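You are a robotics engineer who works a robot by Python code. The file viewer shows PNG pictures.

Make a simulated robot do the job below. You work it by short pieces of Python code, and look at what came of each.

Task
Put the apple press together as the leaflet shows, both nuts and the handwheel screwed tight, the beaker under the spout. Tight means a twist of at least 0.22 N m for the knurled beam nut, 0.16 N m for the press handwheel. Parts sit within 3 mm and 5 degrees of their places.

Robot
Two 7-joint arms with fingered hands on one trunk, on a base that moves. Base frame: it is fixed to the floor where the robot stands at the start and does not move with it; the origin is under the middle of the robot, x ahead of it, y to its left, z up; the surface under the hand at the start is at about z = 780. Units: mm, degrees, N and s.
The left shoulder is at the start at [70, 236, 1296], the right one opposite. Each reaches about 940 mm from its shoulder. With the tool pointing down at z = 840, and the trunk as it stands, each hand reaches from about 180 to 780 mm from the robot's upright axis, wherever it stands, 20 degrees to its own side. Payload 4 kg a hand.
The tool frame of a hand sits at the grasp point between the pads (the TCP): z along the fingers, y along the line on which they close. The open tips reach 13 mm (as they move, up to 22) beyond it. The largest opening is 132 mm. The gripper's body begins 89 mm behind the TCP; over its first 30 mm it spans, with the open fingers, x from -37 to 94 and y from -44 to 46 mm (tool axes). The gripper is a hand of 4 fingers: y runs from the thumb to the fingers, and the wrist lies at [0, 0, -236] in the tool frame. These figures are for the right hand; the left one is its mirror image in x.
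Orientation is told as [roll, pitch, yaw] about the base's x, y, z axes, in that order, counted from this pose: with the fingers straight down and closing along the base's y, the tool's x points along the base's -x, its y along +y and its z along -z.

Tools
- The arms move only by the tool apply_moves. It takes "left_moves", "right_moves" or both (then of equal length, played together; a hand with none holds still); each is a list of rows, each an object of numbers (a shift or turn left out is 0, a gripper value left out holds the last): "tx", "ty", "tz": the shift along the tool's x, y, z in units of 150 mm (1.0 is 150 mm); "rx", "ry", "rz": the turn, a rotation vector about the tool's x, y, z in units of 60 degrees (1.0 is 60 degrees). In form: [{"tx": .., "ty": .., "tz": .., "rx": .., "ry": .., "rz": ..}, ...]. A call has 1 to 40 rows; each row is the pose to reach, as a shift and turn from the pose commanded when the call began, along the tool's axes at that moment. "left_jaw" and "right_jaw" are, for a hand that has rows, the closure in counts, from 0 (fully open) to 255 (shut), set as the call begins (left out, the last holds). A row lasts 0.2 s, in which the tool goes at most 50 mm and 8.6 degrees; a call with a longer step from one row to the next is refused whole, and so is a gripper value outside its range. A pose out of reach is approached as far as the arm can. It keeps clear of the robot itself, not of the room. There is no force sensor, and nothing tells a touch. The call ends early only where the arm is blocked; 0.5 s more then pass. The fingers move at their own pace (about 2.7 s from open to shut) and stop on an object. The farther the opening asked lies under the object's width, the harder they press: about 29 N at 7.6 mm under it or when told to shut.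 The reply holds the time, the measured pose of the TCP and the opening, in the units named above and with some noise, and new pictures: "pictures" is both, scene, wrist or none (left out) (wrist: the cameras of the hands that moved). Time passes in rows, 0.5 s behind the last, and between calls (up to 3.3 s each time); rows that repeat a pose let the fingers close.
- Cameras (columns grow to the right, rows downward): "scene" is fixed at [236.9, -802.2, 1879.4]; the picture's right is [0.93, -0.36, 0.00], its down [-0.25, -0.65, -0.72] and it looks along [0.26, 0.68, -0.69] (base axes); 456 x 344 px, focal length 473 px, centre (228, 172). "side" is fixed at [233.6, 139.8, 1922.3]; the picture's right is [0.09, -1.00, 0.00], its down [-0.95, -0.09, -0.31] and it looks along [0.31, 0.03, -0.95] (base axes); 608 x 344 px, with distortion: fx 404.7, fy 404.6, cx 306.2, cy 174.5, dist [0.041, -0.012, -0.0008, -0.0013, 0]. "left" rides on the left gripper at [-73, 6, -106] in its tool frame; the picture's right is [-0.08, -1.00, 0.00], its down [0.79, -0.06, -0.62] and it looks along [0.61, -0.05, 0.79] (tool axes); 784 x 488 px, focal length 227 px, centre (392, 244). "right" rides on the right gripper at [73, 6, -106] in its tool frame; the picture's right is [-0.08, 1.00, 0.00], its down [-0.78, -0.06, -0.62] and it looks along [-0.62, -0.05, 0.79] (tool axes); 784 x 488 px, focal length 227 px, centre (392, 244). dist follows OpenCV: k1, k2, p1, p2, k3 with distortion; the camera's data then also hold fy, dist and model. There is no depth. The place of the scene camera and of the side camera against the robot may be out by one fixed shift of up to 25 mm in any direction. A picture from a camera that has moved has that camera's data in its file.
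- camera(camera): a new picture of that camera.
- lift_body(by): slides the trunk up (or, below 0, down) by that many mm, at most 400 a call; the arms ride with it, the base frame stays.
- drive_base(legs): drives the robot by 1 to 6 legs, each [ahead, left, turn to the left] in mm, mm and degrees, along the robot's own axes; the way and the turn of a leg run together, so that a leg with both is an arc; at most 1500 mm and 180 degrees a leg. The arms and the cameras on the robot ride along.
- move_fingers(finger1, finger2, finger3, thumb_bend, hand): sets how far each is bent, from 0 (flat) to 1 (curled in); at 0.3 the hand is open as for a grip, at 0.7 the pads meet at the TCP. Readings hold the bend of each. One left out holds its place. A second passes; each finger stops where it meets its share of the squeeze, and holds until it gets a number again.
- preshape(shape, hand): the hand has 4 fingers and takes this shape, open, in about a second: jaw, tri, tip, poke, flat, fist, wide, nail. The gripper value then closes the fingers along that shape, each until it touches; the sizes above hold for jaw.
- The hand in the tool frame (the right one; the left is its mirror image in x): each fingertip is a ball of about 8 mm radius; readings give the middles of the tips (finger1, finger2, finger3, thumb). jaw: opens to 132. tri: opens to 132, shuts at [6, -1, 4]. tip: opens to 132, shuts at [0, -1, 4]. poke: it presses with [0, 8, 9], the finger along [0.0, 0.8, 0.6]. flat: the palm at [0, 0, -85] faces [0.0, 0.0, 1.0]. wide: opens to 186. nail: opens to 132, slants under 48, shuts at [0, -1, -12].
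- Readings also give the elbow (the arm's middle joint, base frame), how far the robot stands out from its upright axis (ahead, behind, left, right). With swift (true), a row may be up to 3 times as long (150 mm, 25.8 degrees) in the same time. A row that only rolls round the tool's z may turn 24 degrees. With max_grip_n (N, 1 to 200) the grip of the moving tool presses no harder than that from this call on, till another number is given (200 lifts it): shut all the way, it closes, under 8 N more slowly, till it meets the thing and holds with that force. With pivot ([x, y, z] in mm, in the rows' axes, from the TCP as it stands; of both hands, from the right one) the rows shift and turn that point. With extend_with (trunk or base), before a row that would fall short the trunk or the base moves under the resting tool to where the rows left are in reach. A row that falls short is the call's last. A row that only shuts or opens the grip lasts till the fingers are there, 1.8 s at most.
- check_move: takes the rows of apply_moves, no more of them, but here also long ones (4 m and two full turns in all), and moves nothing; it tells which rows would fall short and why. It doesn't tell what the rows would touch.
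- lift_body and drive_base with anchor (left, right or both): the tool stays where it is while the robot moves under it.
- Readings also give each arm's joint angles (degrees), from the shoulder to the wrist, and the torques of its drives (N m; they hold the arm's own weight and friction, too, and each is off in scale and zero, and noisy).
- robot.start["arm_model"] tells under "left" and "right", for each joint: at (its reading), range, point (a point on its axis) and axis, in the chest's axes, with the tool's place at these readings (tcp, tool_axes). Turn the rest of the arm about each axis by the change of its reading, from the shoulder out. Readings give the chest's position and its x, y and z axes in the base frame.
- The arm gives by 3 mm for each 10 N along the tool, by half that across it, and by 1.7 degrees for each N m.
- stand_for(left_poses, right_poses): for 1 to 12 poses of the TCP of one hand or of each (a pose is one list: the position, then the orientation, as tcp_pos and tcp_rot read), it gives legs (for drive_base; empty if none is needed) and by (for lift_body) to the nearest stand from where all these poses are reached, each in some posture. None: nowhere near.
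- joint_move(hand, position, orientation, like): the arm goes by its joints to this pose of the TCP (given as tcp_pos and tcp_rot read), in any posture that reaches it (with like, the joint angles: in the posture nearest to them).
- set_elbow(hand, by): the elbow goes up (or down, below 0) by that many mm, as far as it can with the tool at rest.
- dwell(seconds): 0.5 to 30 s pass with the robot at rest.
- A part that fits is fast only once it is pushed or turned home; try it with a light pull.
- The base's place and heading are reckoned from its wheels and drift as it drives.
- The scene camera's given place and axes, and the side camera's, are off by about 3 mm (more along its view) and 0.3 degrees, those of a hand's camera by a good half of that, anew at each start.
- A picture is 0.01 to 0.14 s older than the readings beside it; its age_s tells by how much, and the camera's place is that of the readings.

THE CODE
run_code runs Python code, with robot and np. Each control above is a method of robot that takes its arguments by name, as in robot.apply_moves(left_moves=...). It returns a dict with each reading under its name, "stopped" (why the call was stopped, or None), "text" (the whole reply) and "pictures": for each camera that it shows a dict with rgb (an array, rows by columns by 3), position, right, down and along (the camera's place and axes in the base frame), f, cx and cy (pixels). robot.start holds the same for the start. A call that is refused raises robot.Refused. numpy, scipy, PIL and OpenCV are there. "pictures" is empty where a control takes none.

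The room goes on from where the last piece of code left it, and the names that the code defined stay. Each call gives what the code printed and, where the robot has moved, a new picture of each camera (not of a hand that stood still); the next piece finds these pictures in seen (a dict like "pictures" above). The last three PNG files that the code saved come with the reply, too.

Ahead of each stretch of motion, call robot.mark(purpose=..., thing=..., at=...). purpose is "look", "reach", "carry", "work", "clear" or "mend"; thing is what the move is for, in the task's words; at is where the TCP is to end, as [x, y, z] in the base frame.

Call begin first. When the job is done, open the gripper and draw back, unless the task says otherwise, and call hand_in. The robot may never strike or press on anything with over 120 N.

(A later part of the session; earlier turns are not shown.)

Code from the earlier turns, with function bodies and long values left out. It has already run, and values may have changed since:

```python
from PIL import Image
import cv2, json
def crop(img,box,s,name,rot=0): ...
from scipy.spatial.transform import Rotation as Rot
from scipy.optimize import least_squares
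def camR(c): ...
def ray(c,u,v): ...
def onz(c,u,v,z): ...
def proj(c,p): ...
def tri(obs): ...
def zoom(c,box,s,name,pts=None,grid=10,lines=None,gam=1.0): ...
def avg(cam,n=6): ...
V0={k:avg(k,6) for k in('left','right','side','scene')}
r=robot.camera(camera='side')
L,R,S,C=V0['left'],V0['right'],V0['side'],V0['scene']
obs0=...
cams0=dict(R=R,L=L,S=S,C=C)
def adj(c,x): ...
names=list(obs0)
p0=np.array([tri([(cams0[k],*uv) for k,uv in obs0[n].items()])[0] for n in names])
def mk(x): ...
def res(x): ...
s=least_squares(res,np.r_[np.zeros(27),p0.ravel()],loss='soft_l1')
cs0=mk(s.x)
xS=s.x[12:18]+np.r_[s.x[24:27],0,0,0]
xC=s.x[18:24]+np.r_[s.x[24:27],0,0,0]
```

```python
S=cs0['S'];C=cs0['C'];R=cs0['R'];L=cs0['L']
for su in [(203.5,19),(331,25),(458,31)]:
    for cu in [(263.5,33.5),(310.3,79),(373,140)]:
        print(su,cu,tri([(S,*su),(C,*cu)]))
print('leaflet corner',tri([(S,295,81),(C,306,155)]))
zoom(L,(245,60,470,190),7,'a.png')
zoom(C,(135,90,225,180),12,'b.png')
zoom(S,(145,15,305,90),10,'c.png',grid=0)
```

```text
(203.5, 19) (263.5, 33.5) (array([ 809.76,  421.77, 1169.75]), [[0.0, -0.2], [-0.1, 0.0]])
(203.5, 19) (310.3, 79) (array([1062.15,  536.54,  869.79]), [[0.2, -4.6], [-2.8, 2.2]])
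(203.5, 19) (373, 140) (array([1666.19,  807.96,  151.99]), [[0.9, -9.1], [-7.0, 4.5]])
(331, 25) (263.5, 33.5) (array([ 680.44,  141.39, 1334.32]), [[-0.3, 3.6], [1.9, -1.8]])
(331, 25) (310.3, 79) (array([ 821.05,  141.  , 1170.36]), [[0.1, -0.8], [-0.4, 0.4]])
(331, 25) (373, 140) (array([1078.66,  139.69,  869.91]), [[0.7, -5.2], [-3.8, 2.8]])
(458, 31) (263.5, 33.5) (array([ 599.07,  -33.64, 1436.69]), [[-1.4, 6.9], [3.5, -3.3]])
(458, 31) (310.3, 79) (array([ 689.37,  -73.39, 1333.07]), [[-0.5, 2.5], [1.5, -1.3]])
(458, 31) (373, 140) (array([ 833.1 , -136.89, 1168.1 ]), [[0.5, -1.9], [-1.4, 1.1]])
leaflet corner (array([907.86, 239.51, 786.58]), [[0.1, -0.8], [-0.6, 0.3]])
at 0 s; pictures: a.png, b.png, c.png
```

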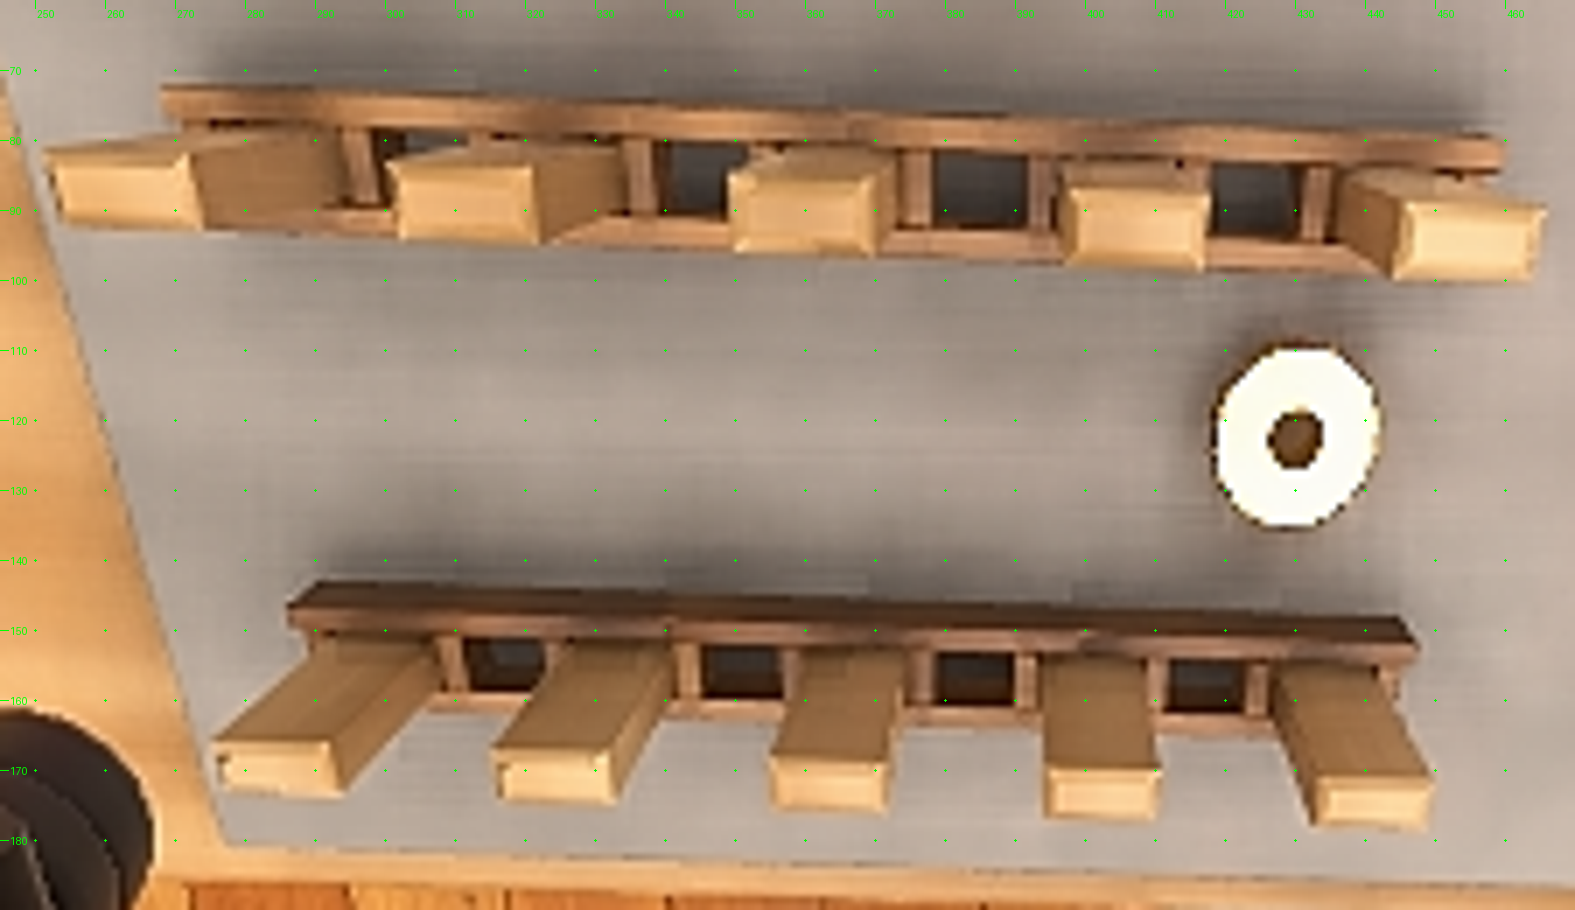

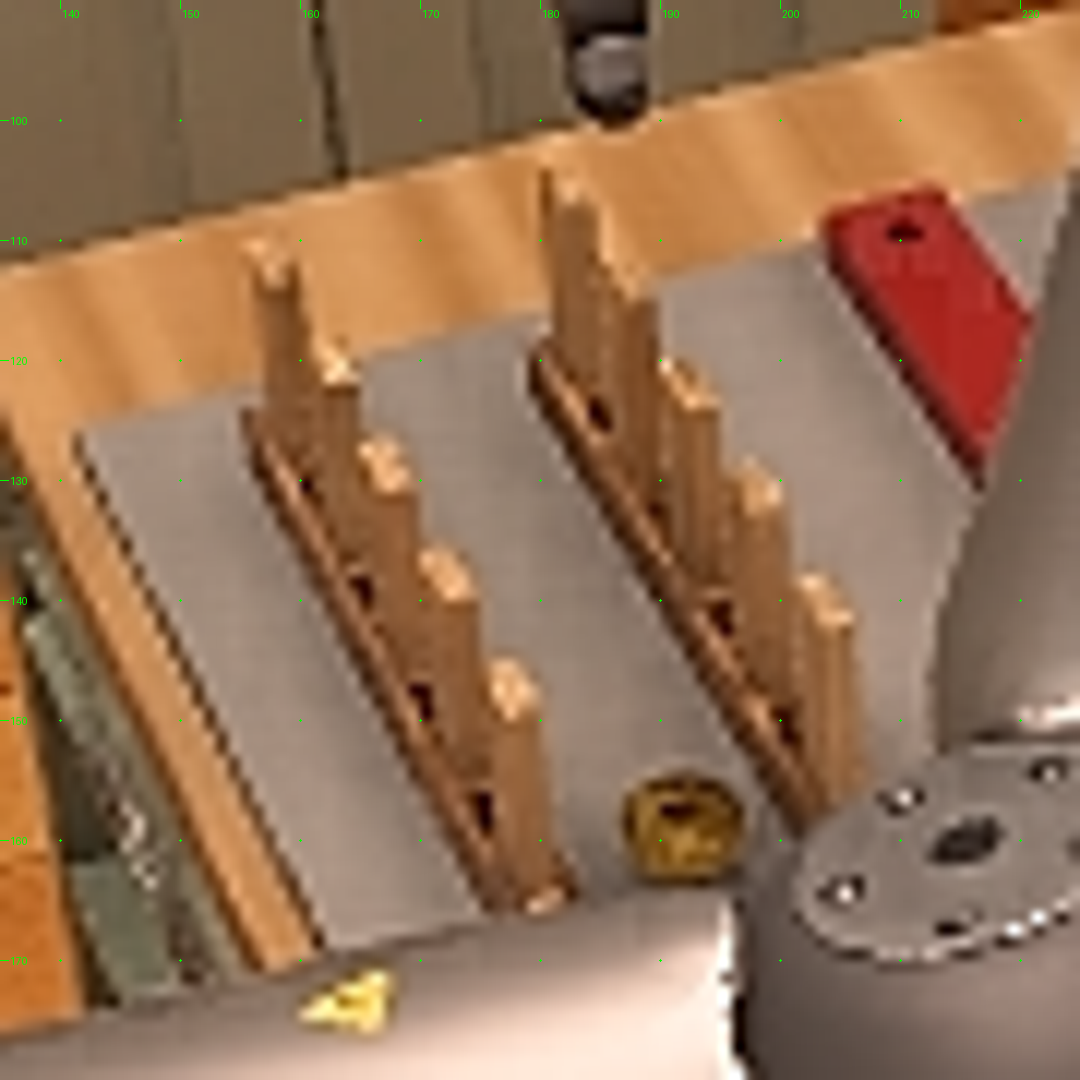

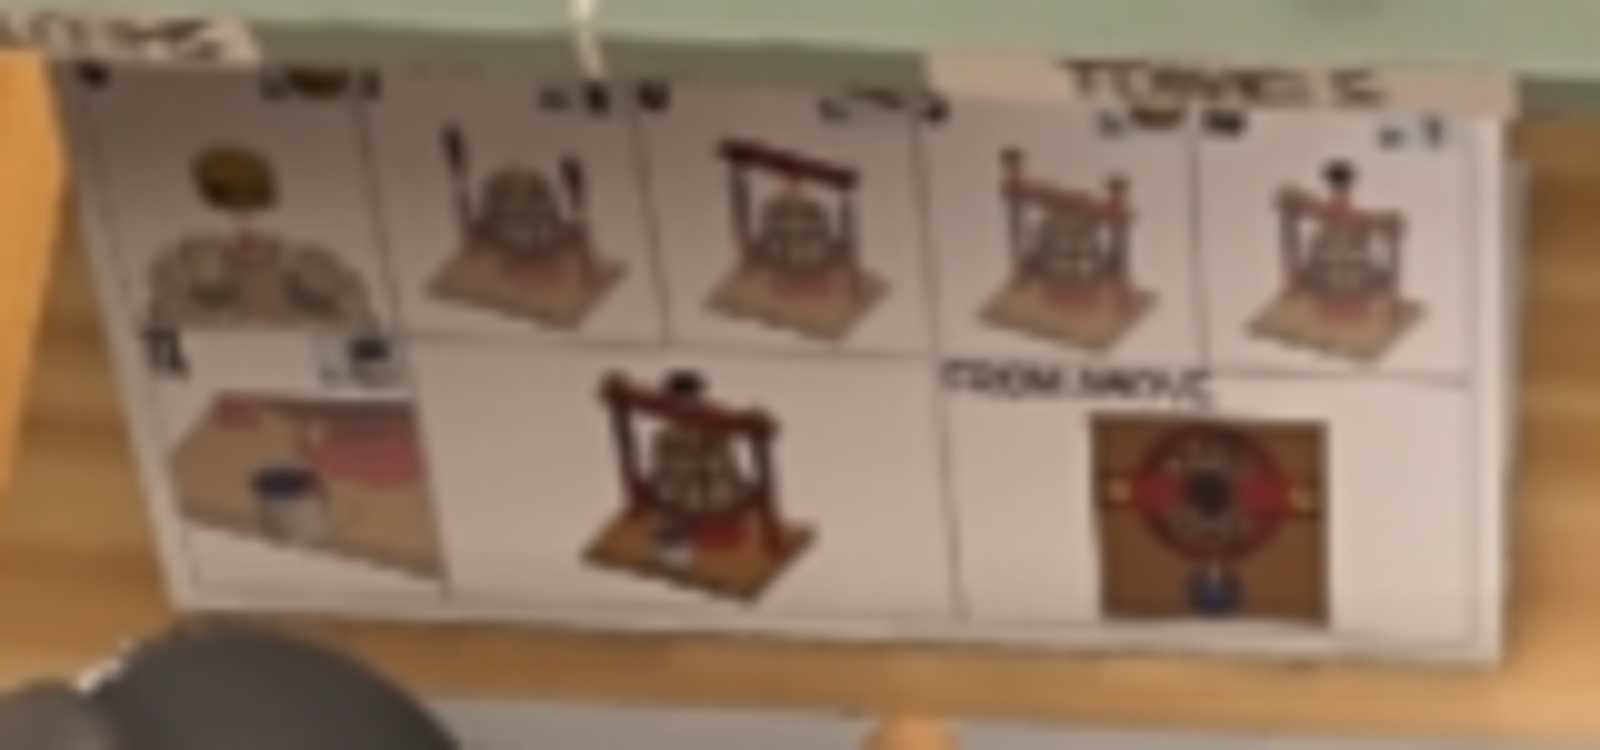

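```python
R0=np.diag([-1.,1,-1])
def rpy2R(r): return Rot.from_euler('xyz',r,degrees=True).as_matrix()@R0
def R2rpy(M): return Rot.from_matrix(M@R0).as_euler('xyz',degrees=True)
def Rz(a): return Rot.from_euler('z',a,degrees=True).as_matrix()
def Rax(ax,a): ax=np.array(ax,float);return Rot.from_rotvec(ax/np.linalg.norm(ax)*np.radians(a)).as_matrix()
def ori(yaw,tilt=0,toward=0):
    # fingers lean by tilt so that they point toward the azimuth 'toward'
    ax=[np.sin(np.radians(toward)),-np.cos(np.radians(toward)),0]
    return Rax(ax,tilt)@Rz(yaw)@R0
AM=robot.start['arm_model']
def fk(h,q,chest,cR=np.eye(3)):
    m=AM[h];M=np.eye(3);t=np.zeros(3);pts=[];axs=[]
    for i in range(7):
        p=np.array(m['point'][i]);a=np.array(m['axis'][i])
        pts.append(M@p+t);axs.append(M@a)
        Q=Rax(a,q[i]-m['at'][i]);t=t+M@(p-Q@p);M=M@Q
    tcp=M@np.array(m['tcp'])+t;T=M@np.array(m['tool_axes']).T
    return cR@tcp+chest,cR@T,np.array(pts)@cR.T+chest,np.array(axs)@cR.T
def ik(h,p,M,chest,q0,w=0.02):
    rg=np.array(AM[h]['range'])
    def f(q):
        a,B,_,_=fk(h,q,chest);return np.r_[a-p,np.degrees(Rot.from_matrix(B@M.T).as_rotvec())*4,(q-q0)*w]
    s=least_squares(f,np.clip(q0,rg[:,0]+2.1,rg[:,1]-2.1),bounds=(rg[:,0]+2,rg[:,1]-2))
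    return s.x,np.linalg.norm(s.fun[:6])
st=robot.start
print(fk('right',st['right_joint angles'],np.array(st['chest position']),np.array(st['chest axes']).T)[0],st['right_tcp_pos'])
# staves
Ls=[(263,87),(311.5,88.5),(359.8,90.5),(407.3,92.3),(454.8,94.3),(285,169.5),(324,170.7),(363.3,172),(402.3,173.2),(441,174.3)]
Ss=[None,(189.7,164.5),(208.8,165.3),(228,165.8),(247.2,166.5),(164.8,195.5),(185,196.2),(204.8,197),(224.6,197.8),(244.3,198.6)]
Cs=[(182.6,106),(187.3,113.3),(192.3,121.8),(198,130.5),(203.5,140),(157.7,111.8),(162.7,120),(167.2,128.7),(172.3,137.7),(177.8,147.3)]
for l,s_,c in zip(Ls,Ss,Cs):
    print(tri([(L,*l),(C,*c)]+([(S,*s_)] if s_ else [])))
print('stave w',onz(L,393.8,169.6,880),onz(L,410.6,170,880),onz(L,410,177,880))
print('rack',onz(L,268,72,808),onz(L,459.5,79.5,808),onz(L,286,146,808),onz(L,447.5,152,808))
print('cage vertices')
for r_,c_ in [((419.5,264),(314,222)),((399,264),(320,232.5)),((437,255),(303,216)),((447,238.5),(290,216)),((381,254),(316,243))]:
    print(tri([(R,*r_),(C,*c_)]))
print('nut2',onz(S,298.2,103.3,808.5),'base',onz(S,335,300,200),onz(S,335,300,300))
```

```text
[ 542.09 -121.68 1048.46] [546.5, -118.9, 1047.7]
(array([565.54, 542.24, 878.94]), [[0.1, -0.3], [-0.1, -0.1]])
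(array([567.12, 489.7 , 881.9 ]), [[-0.2, 1.2], [0.0, 0.2], [0.0, -0.5]])
(array([569.14, 438.01, 881.82]), [[-0.5, 1.3], [0.1, 0.1], [0.1, -0.4]])
(array([572.02, 386.29, 882.17]), [[-0.3, 0.8], [0.0, 0.1], [0.0, -0.3]])
(array([574.17, 334.38, 881.46]), [[-0.5, 0.7], [0.2, -0.1], [0.1, -0.0]])
(array([474.64, 538.77, 879.67]), [[-0.8, 0.3], [0.2, 0.0], [0.3, 0.1]])
(array([477.7 , 486.15, 880.63]), [[-0.1, 0.1], [-0.0, 0.0], [0.1, -0.1]])
(array([479.72, 434.16, 880.82]), [[-0.2, 0.3], [0.1, 0.0], [0.0, 0.0]])
(array([482.24, 382.11, 881.18]), [[-0.1, 0.3], [0.1, 0.0], [-0.0, -0.1]])
(array([484.93, 330.16, 880.8 ]), [[-0.1, 0.1], [-0.1, 0.0], [0.1, -0.2]])
stave w [486.22 393.64 880.  ] [487.41 371.36 880.  ] [477.81 370.95 880.  ]
rack [575.21 564.38 808.  ] [586.57 314.48 808.  ] [483.99 560.36 808.  ] [494.41 309.26 808.  ]
cage vertices
(array([755.28, -85.13, 856.46]), [[0.1, 0.1], [-0.0, 0.0]])
(array([ 754.6 , -121.88,  853.66]), [[-0.1, -0.2], [0.1, -0.1]])
(array([736.47, -54.86, 856.66]), [[0.2, 0.3], [-0.1, 0.1]])
(array([703.39, -39.87, 854.49]), [[0.1, 0.2], [-0.1, 0.1]])
(array([ 725.94, -151.38,  856.39]), [[-0.1, -0.3], [0.1, -0.2]])
nut2 [815.74 220.38 808.5 ] base [269.36  30.99 200.  ] [266.69  37.47 300.  ]
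at 0 s; pictures: none, as the robot has not moved
```

```python
# leaflet plane
a=tri([(S,295,81),(C,306,155)])[0]
b=tri([(R,754,266),(S,162.5,75.5)]);print(b)
c_=tri([(S,294.5,29),(C,332,111)]);print(c_)
b=b[0]
ex=(a-b);W=np.linalg.norm(ex);ex/=W
ey=c_[0]-a;ey-=ex*(ey@ex);ey/=np.linalg.norm(ey);print(W,ex,ey)
LF=(b,ex,ey)
def rectify(c,o,ex,ey,xr,yr,s,name=None,gain=1.0):
    X,Y=np.meshgrid(np.arange(xr[0],xr[1],1/s),np.arange(yr[1],yr[0],-1/s))
    P=o+X[...,None]*np.array(ex)+Y[...,None]*np.array(ey)
    uv=proj(c,P.reshape(-1,3)).reshape(X.shape+(2,)).astype(np.float32)-0.5
    im=cv2.remap(np.array(c['rgb'],np.float32),uv[...,0],uv[...,1],cv2.INTER_CUBIC)
    im=np.clip(im*gain,0,255).astype(np.uint8)
    if name: Image.fromarray(im).save(name)
    return im
im=rectify(R,b,ex,ey,(0,W),(0,360),3.5,'a.png',1.3)
```

```text
(array([884.44, 659.66, 785.91]), [[-0.4, 0.7], [-0.2, 0.5]])
(array([981.08, 243.14, 948.45]), [[0.2, -2.1], [-1.4, 1.1]])
420.8084834049475 [ 0.06 -1.    0.  ] [0.41 0.02 0.91]
at 0 s; pictures: a.png
```

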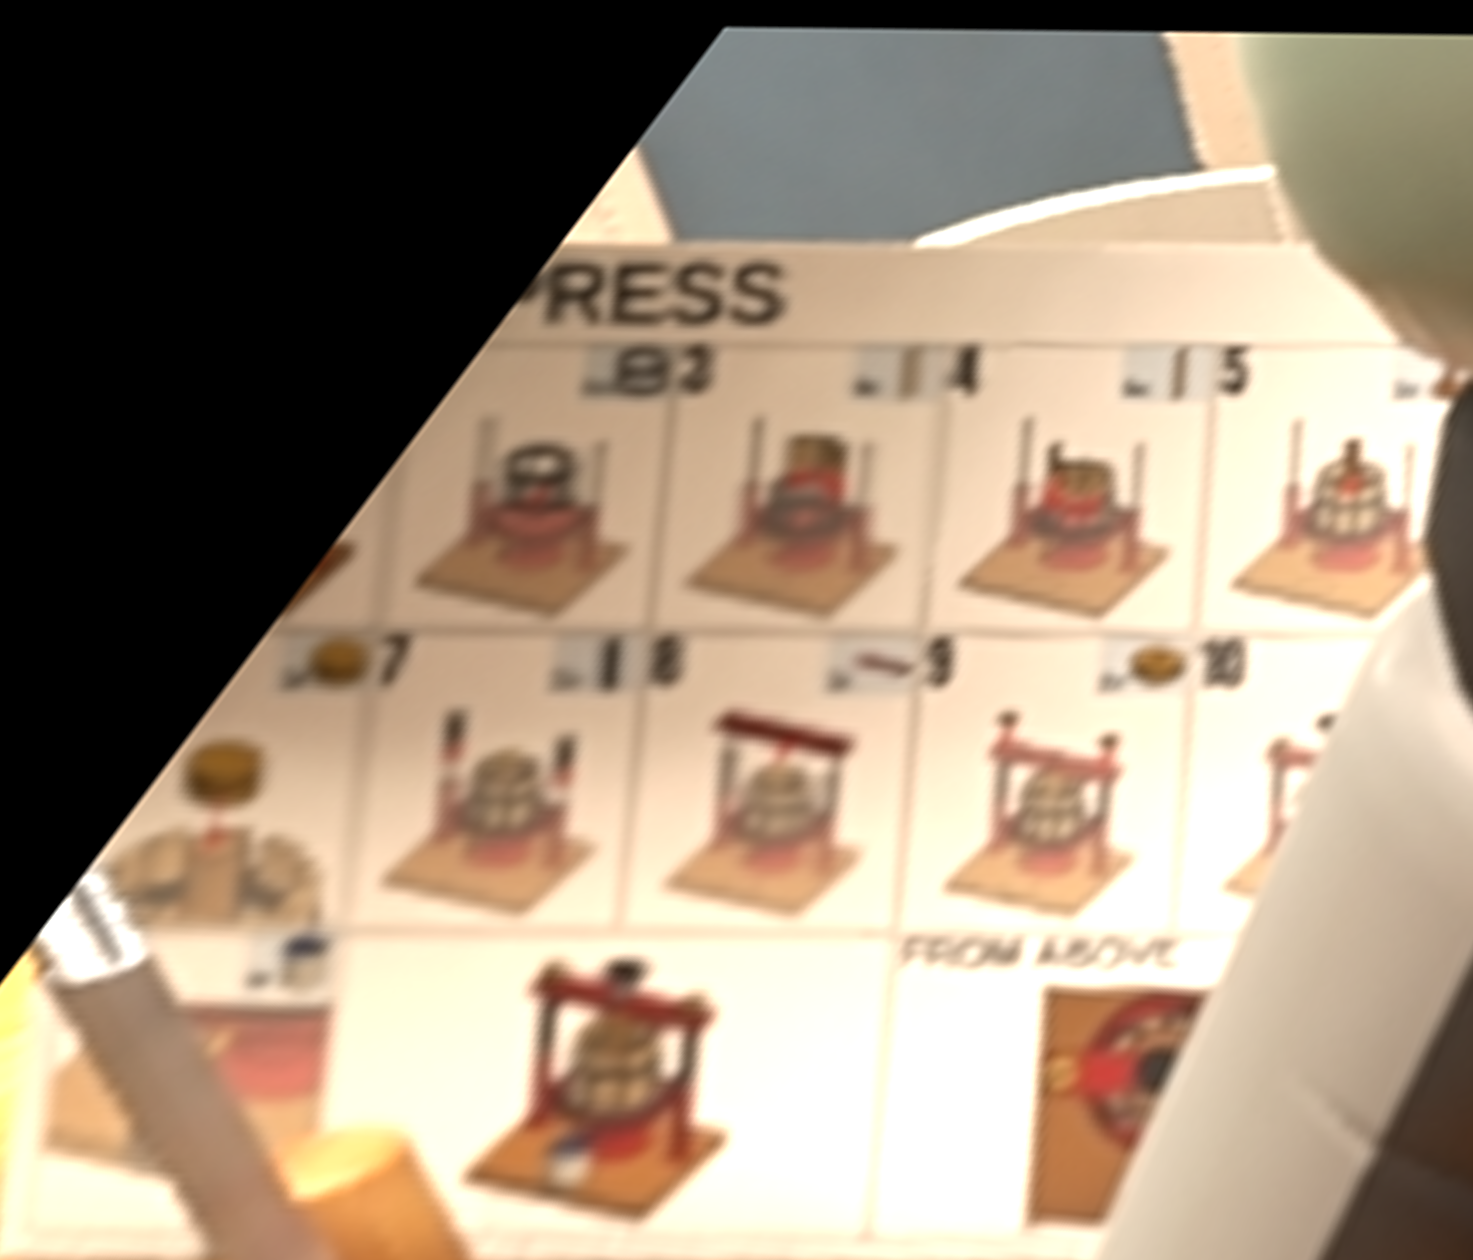

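```python
robot.mark(purpose="reach",thing="the apple press (stand in front of it)",at=[546,-119,1048])
r=robot.drive_base(legs=[[90,125,0]],anchor='both')
print(r['text'])
```

```text
time_s: 3.8
left_tcp_pos: [518.8, 394.5, 1073.7]
left_tcp_rot: [0.0, 0.1, 0.1]
left_width: 131.9
left_shape: jaw
left_bend: [0.3, 0.3, 0.3, 0.3]
left_fingertips: [[-22.9, 74.2, 4.8], [0.5, 73.4, 5.3], [23.4, 74.3, 4.7], [0.2, -76.0, 4.2]]
left_joint angles: [-30.3, 140.0, 29.2, 127.7, -53.5, 24.8, -107.9]
left_joint torques: [15.9, 3.72, 4.35, -5.16, 0.25, -0.09, 0.08]
left_elbow: [319.8, 570.4, 1519.4]
right_tcp_pos: [544.8, -124.3, 1046.3]
right_tcp_rot: [0.0, 0.1, 0.0]
right_width: 131.9
right_shape: jaw
right_bend: [0.3, 0.3, 0.3, 0.3]
right_fingertips: [[23.1, 74.2, 4.4], [0.3, 74.9, 4.5], [-23.0, 74.1, 5.0], [0.1, -74.4, 4.1]]
right_joint angles: [112.4, 50.5, -105.9, 120.2, -84.4, 12.8, 68.3]
right_joint torques: [12.19, -4.86, 6.97, -0.91, 0.25, 0.07, 0.13]
right_elbow: [389.3, -361.6, 1378.8]
trunk travel left (down, up): [-775.0, 165.0]
robot x, y, heading: [90.4, 122.7, 0.1]
stands out: [531.0, 288.0, 527.0, 559.0]
chest position: [91.0, 120.3, 1293.1]
chest axes: [[1.0, 0.001, -0.0027], [-0.001, 1.0, 0.0004], [0.0027, -0.0004, 1.0]]
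at 4 s; pictures: scene, right, left, side
```

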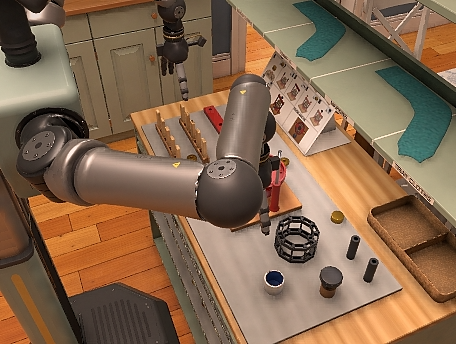

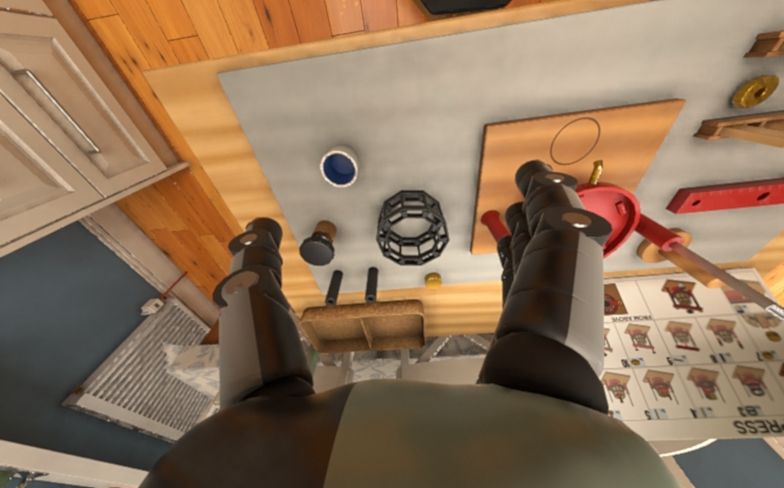

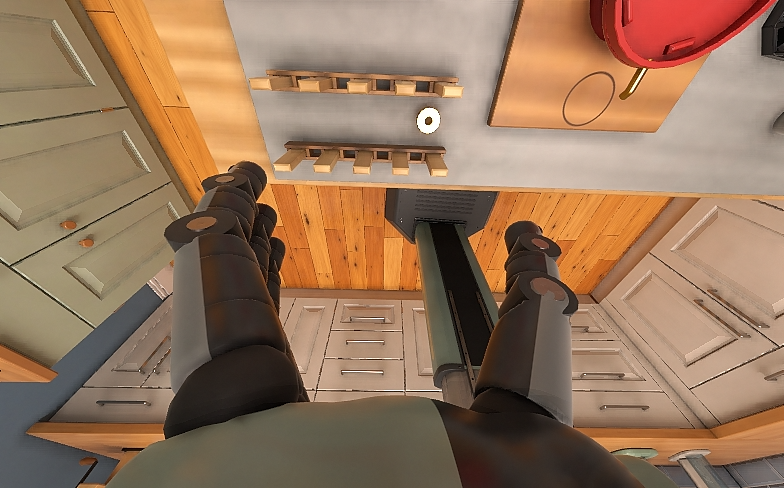

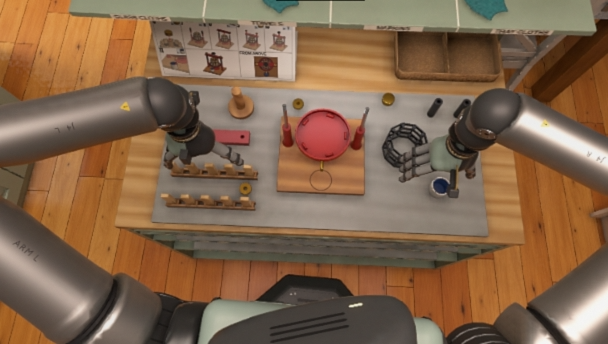

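```python
last=r
for i in range(3):
    c=robot.camera(camera='right')['pictures']['right'];print(c['position'],c['along'].tolist(),c['age_s'],c['rgb'][100,100:104,0])
V1={k:avg(k,6) for k in('left','right','side','scene')}
PT=dict(zip(names,s.x[27:].reshape(-1,3)))
sx=s.x.copy()
def gray(c): return cv2.cvtColor(np.clip(c['rgb'],0,255).astype(np.uint8),cv2.COLOR_RGB2GRAY)
ob1=[]
for k,kk,xx in(('R','right',sx[0:6]),('L','left',sx[6:12])):
    ns=[n for n in names if k in obs0[n]]
    uv=np.array([obs0[n][k] for n in ns],np.float32)
    uv2,ok,_=cv2.calcOpticalFlowPyrLK(gray(V0[kk]),gray(V1[kk]),uv-.5,None,winSize=(13,13),maxLevel=2)
    for n,a_,b_ in zip(ns,uv,uv2+.5):
        ob1.append((adj(V1[kk],xx),n,proj(cs0[k],PT[n])[0]+(b_-a_)))
def T(x,p): return Rz(x[3])@(p-[690,138,0])+[690,138,0]+x[:3]
f=lambda x:np.concatenate([proj(c,T(x,PT[n]))[0]-uv for c,n,uv in ob1])
s2=least_squares(f,np.zeros(4),loss='soft_l1',f_scale=.3);print(s2.x,s2.fun.reshape(-1,2).T)
```

```text
[ 471.6 -119.  1151.6] [0.6132, -0.0482, -0.7885] 0.049 [201 210 204 186]
[ 471.6 -119.  1151.6] [0.6132, -0.0482, -0.7885] 0.049 [202 209 204 187]
[ 471.6 -119.  1151.6] [0.6132, -0.0482, -0.7885] 0.049 [199 207 199 184]
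[-1.47 -3.75 -1.51 -0.02] [[  0.15   0.02   0.11   0.08   0.56   0.04   0.16   0.44   1.53  -0.23   1.67   0.22  -0.22   0.02   0.     0.09   1.89   1.14   2.26 206.42   1.5    1.59]
 [ -0.02  -0.26  -0.06  -0.09  -0.66  -0.3   -0.33  -0.39   0.61  -0.43  -1.01  -0.95   0.12  -0.21  -0.03  -0.22  -0.3   -0.37  -0.19  31.8   -1.19  -0.23]]
at 4 s; pictures: none, as the robot has not moved
```

```python
from scipy.spatial.transform import Slerp
DR=np.array([-1.5,-3.7,0.])
xS1=xS+np.r_[DR,0,0,0];xC1=xC+np.r_[DR,0,0,0]
def fx(c,k): return adj(c,xS1 if k=='side' else xC1)
CMD={h:(np.array(last[h+'_tcp_pos'],float),rpy2R(last[h+'_tcp_rot'])) for h in('left','right')}
def meas(h,r=None):
    r=r or last;return np.array(r[h+'_tcp_pos'],float),rpy2R(r[h+'_tcp_rot'])
def dense(start,wps,blend=30):
    # wps: (pos,R,speed mm/row); corners rounded
    P=[start[0]]+[np.array(w[0],float) for w in wps];Ms=[start[1]]
    for w in wps: Ms.append(Ms[-1] if w[1] is None else w[1])
    vs=[w[2] if len(w)>2 else 42 for w in wps]
    n=len(wps);N=200
    sl=Slerp(np.arange(n+1),Rot.from_matrix(np.array(Ms)))
    t=np.linspace(0,n,n*N+1);pos=np.array([np.interp(t,np.arange(n+1),[p[i] for p in P]) for i in range(3)]).T
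    for i in range(1,n):
        la,lb=np.linalg.norm(P[i]-P[i-1]),np.linalg.norm(P[i+1]-P[i])
        b=wps[i-1][3] if len(wps[i-1])>3 else blend
        if min(la,lb)<1e-3 or b<=0: continue
        fa,fb=min(.5,b/la),min(.5,b/lb);ia,ib=int(round((i-fa)*N)),int(round((i+fb)*N))
        A,B=pos[ia].copy(),pos[ib].copy();u=np.interp(np.arange(ia,ib+1),[ia,i*N,ib],[0,.5,1])[:,None]
        pos[ia:ib+1]=(1-u)**2*A+2*u*(1-u)*P[i]+u**2*B
    rot=sl(t);v=np.array([vs[min(n-1,int(x))] for x in t[:-1]],float)
    return pos,rot,v
def plan(h,wps,blend=30,w=7.6,n=None,start=None):
    pos,rot,v=dense(start or CMD[h],wps,blend)
    dp=np.linalg.norm(np.diff(pos,axis=0),axis=1);da=np.degrees((rot[1:]*rot[:-1].inv()).magnitude())
    ds=np.maximum(np.maximum(dp,da*42/w),1e-9);vm=np.where(dp>1e-9,np.minimum(42,v*ds/np.maximum(dp,1e-9)),42)
    vm=np.maximum(vm,np.minimum(v,42));acc=16.
    vv=vm.copy();pv=4.
    for i in range(len(vv)): pv=vv[i]=min(vv[i],np.sqrt(pv*pv+2*acc*ds[i]))
    pv=3.
    for i in range(len(vv)-1,-1,-1): pv=vv[i]=min(vv[i],np.sqrt(pv*pv+2*acc*.7*ds[i]))
    T=np.r_[0,np.cumsum(ds/vv)];k=max(1,int(np.ceil(T[-1])),n or 0)
    idx=np.interp(np.linspace(0,T[-1],k+1)[1:],T,np.arange(len(T)))
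    sl=Slerp(np.arange(len(T)),rot)
    return [(np.array([np.interp(i,np.arange(len(T)),pos[:,j]) for j in range(3)]),sl(min(i,len(T)-1)).as_matrix()) for i in idx]
def torows(h,poses):
    p0,M0=CMD[h];out=[]
    for p,M in poses:
        t=M0.T@(p-p0)/150;rv=np.degrees(Rot.from_matrix(M0.T@M).as_rotvec())/60
        out.append(dict(zip(('tx','ty','tz','rx','ry','rz'),map(float,np.r_[t,rv]))))
    return out
LOG=[]
def show(r,hs=('left','right')):
    print('t',r['time_s'],'stopped',r['stopped'])
    for h in hs:
        p,M=meas(h,r)
        print(h,p,r[h+'_tcp_rot'],'err',p-CMD[h][0],np.degrees(Rot.from_matrix(M@CMD[h][1].T).as_rotvec()),'w',r[h+'_width'],r[h+'_bend'])
        print('   q',r[h+'_joint angles'],'tq',r[h+'_joint torques'])
def run(left=None,right=None,quiet=False,**kw):
    global last
    ps={h:p for h,p in(('left',left),('right',right)) if p is not None}
    n=max(len(p) for p in ps.values())
    for h in ps:
        ps[h]=list(ps[h])+[ps[h][-1]]*(n-len(ps[h]));kw[h+'_moves']=torows(h,ps[h])
    r=robot.apply_moves(**kw);last=r;LOG.append(r)
    for h in ps: CMD[h]=ps[h][-1]
    if r['stopped']:
        print('STOPPED',r['stopped']);print(r['text'][:600])
    if not quiet: show(r,list(ps))
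    return r
def chk(left=None,right=None):
    kw={h+'_moves':torows(h,p) for h,p in(('left',left),('right',right)) if p is not None}
    print(robot.check_move(**kw)['text'])
def hold(h,n): return [CMD[h]]*n
# cage wire model
def ngon(c,ap,yaw,z,n=10):
    a=np.radians(yaw+180/n+360/n*np.arange(n+1));r=ap/np.cos(np.pi/n)
    return np.c_[c[0]+r*np.cos(a),c[1]+r*np.sin(a),np.full(n+1,z)]
def circ(c,r,z,n=48): return ngon(c,r*np.cos(np.pi/n),0,z,n)
R1=adj(V1['right'],sx[0:6]);C1=fx(V1['scene'],'scene');S1=fx(V1['side'],'side')
cc=(697.5,-103.5)
ls=[ngon(cc,56.5,-1,855),ngon(cc,56.5,-1,790),ngon(cc,38,-1,855)]
zoom(R1,(365,180,460,275),10,'a.png',lines=ls,gam=.6)
zoom(C1,(265,205,330,270),14,'b.png',lines=ls,gam=.6)
zoom(S1,(370,110,440,180),12,'c.png',lines=ls,gam=.6)
```

```text
at 4 s; pictures: a.png, b.png, c.png
```

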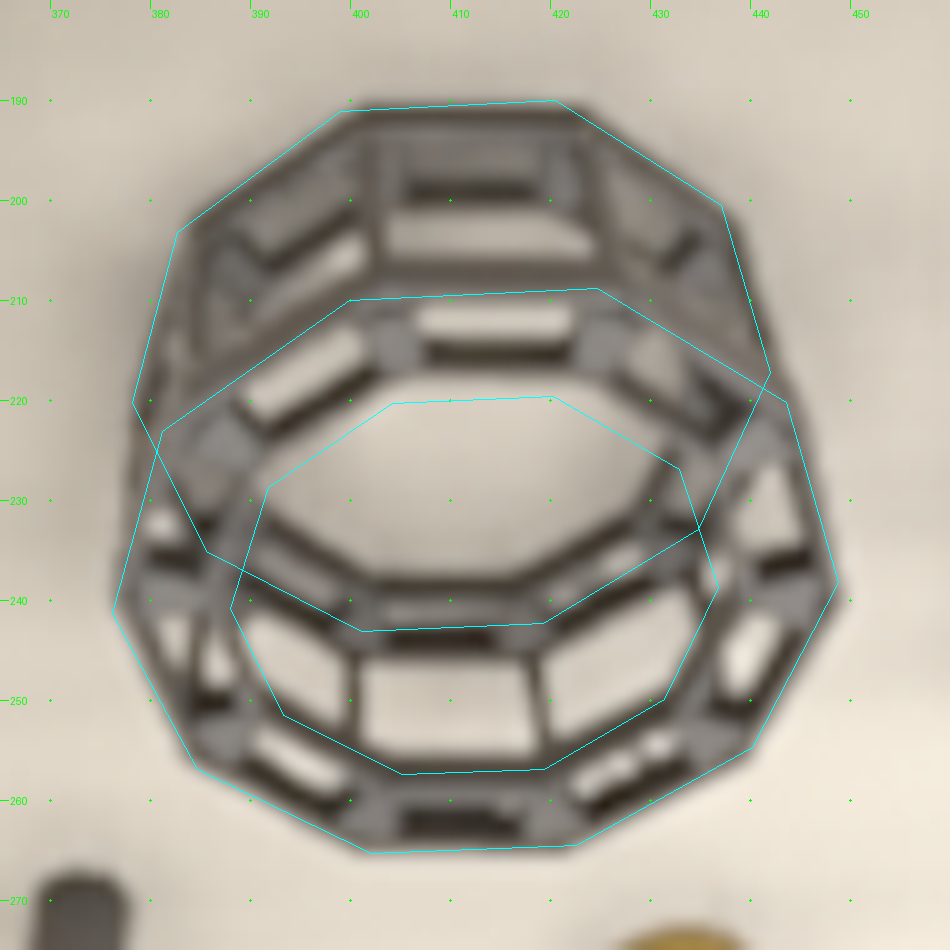

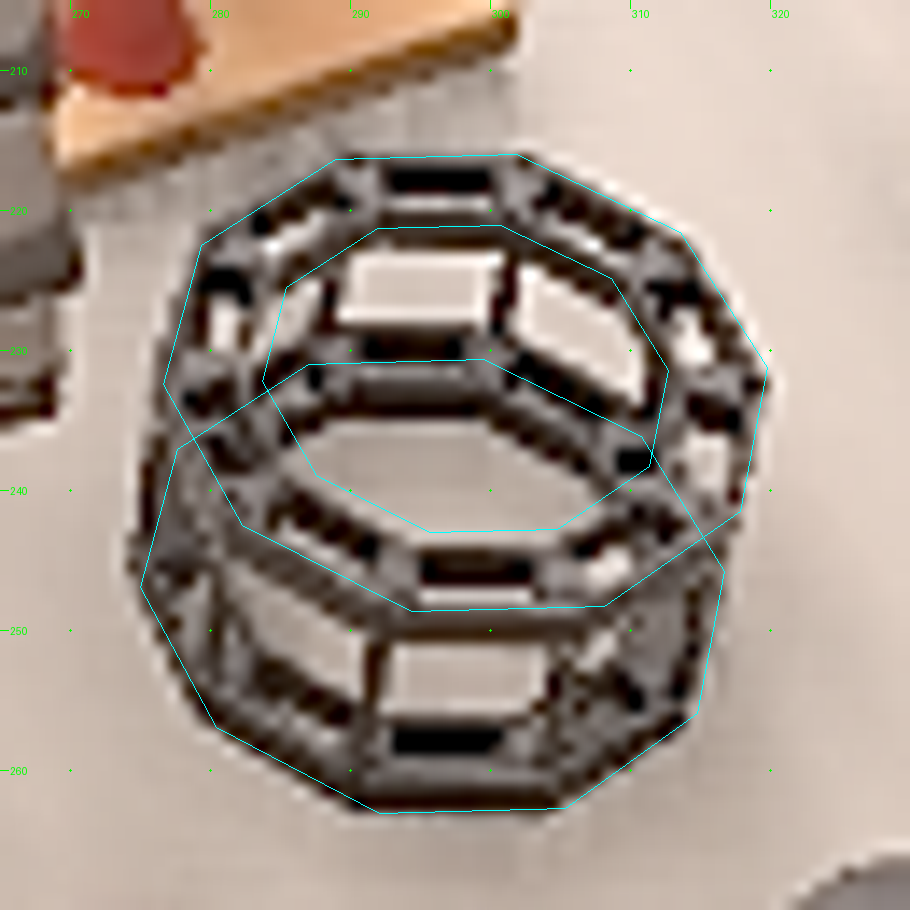

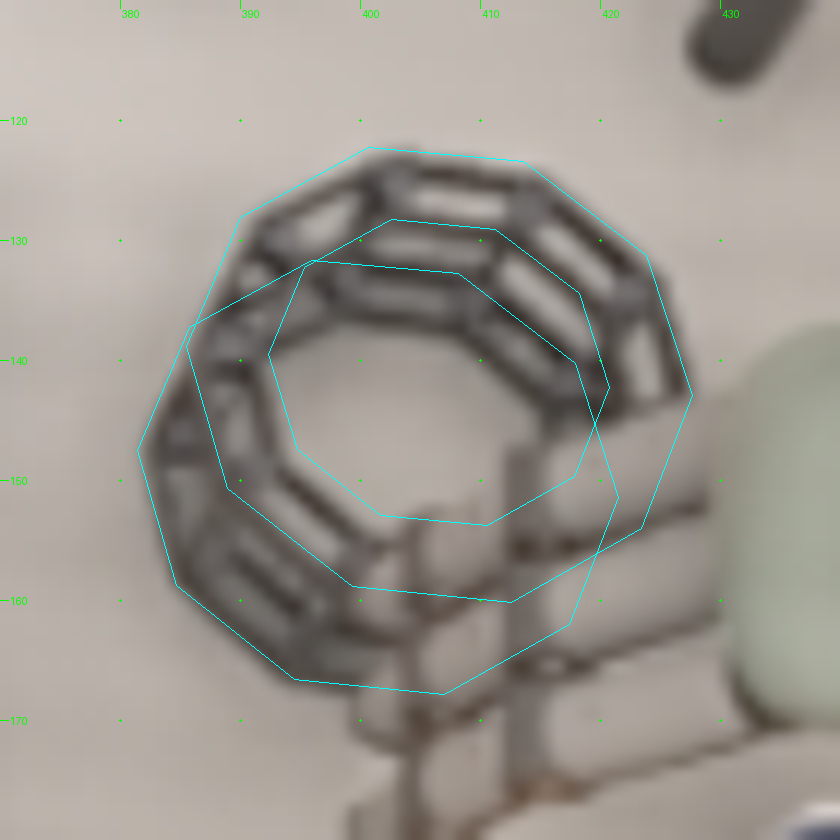

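```python
robot.mark(purpose="reach",thing="the basket cage (right hand) and the first stave (left hand)",at=[696.5,-103,915])
r=robot.preshape(shape='tip',hand='left');last=r
print(r['left_fingertips'],r['left_bend'])
pr=plan('right',[([640,-110,1000],ori(10)),([696.5,-103,915],ori(14.5))],blend=60)
pl=plan('left',[([483.5,326.5,985],ori(93))])
n=max(len(pr),len(pl));pr=plan('right',[([640,-110,1000],ori(10)),([696.5,-103,915],ori(14.5))],blend=60,n=n)
chk(pl,pr)
r=run(pl,pr,left_jaw=165)
print(r['left_fingertips'])
```

```text
[[-23.2, 100.9, -10.8], [0.5, 73.4, 5.3], [23.9, 100.4, -11.2], [0.2, -76.0, 4.2]] [0.02, 0.3, 0.02, 0.29]
every row is in reach
left fingertips at the last pose, as now bent (base frame): [[380.0, 345.0, 996.0], [408.0, 323.0, 980.0], [382.0, 299.0, 996.0], [558.0, 331.0, 981.0]]
right fingertips at the last pose, as now bent (base frame): [[654.0, -37.0, 911.0], [676.0, -31.0, 911.0], [699.0, -25.0, 911.0], [714.0, -175.0, 912.0]]
t 8.9 stopped None
left [483.1 326.2 984.7] [0.0, 0.1, 92.9] err [-0.4 -0.3 -0.3] [-0.1  -0.01 -0.1 ] w 46.0 [0.01, 0.56, 0.01, 0.56]
   q [-53.0, 141.6, 44.5, 133.5, -56.3, 7.3, -1.4] tq [19.1, 1.21, 5.2, -2.73, 0.12, -0.04, 0.06]
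right [ 695.8 -101.7  915.3] [0.0, 0.3, 14.6] err [-0.7  1.3  0.3] [-0.08  0.29  0.1 ] w 131.9 [0.3, 0.3, 0.3, 0.3]
   q [101.8, 27.6, -124.2, 80.2, -63.3, 15.0, 38.6] tq [18.59, -1.09, 7.22, -1.51, 0.07, 0.28, 0.24]
[[-22.3, 103.4, -11.9], [-0.7, 31.1, 5.3], [23.1, 103.4, -11.5], [-0.8, -32.7, 3.7]]
at 9 s; pictures: scene, right, left, side
```

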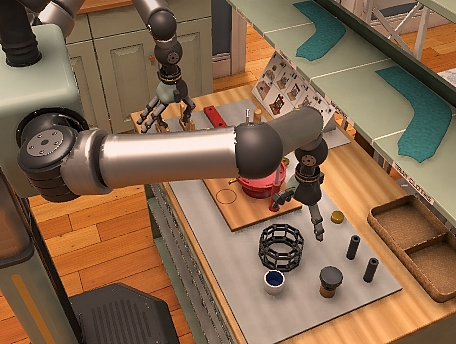

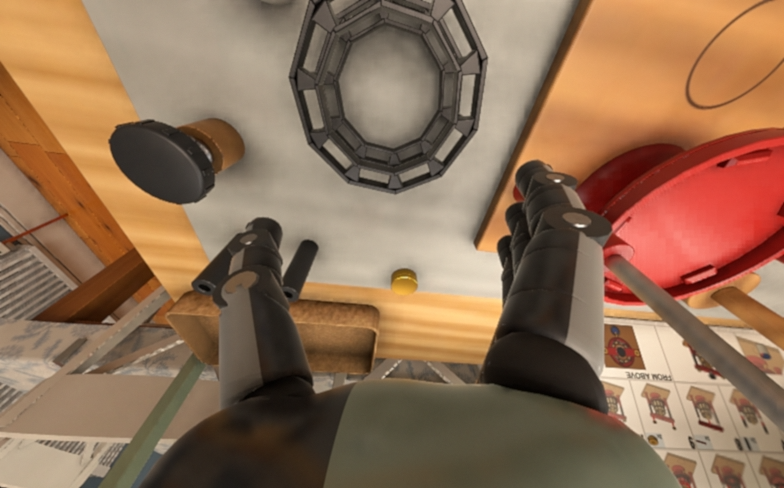

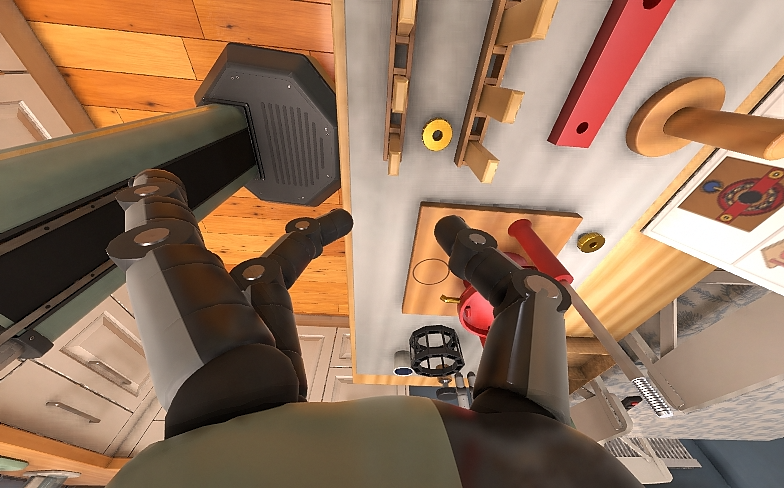

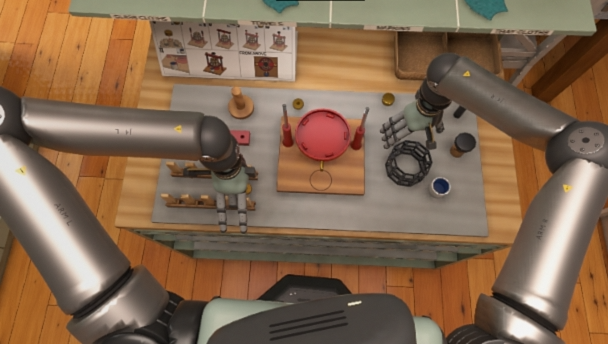

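```python
V2={k:avg(k,6) for k in('left','right','side','scene')}
R2=adj(V2['right'],sx[0:6]);L2=adj(V2['left'],sx[6:12]);C2=fx(V2['scene'],'scene');S2=fx(V2['side'],'side')
zoom(R2,(280,0,500,205),6,'a.png',gam=.7)
d=np.abs(V2['side']['rgb']-V1['side']['rgb']);zoom(np.clip(d*3,0,255),(130,60,520,250),3.5,'b.png',grid=0)
zoom(C2,(250,215,315,280),14,'c.png',gam=.6)
```

```text
at 9 s; pictures: a.png, b.png, c.png
```

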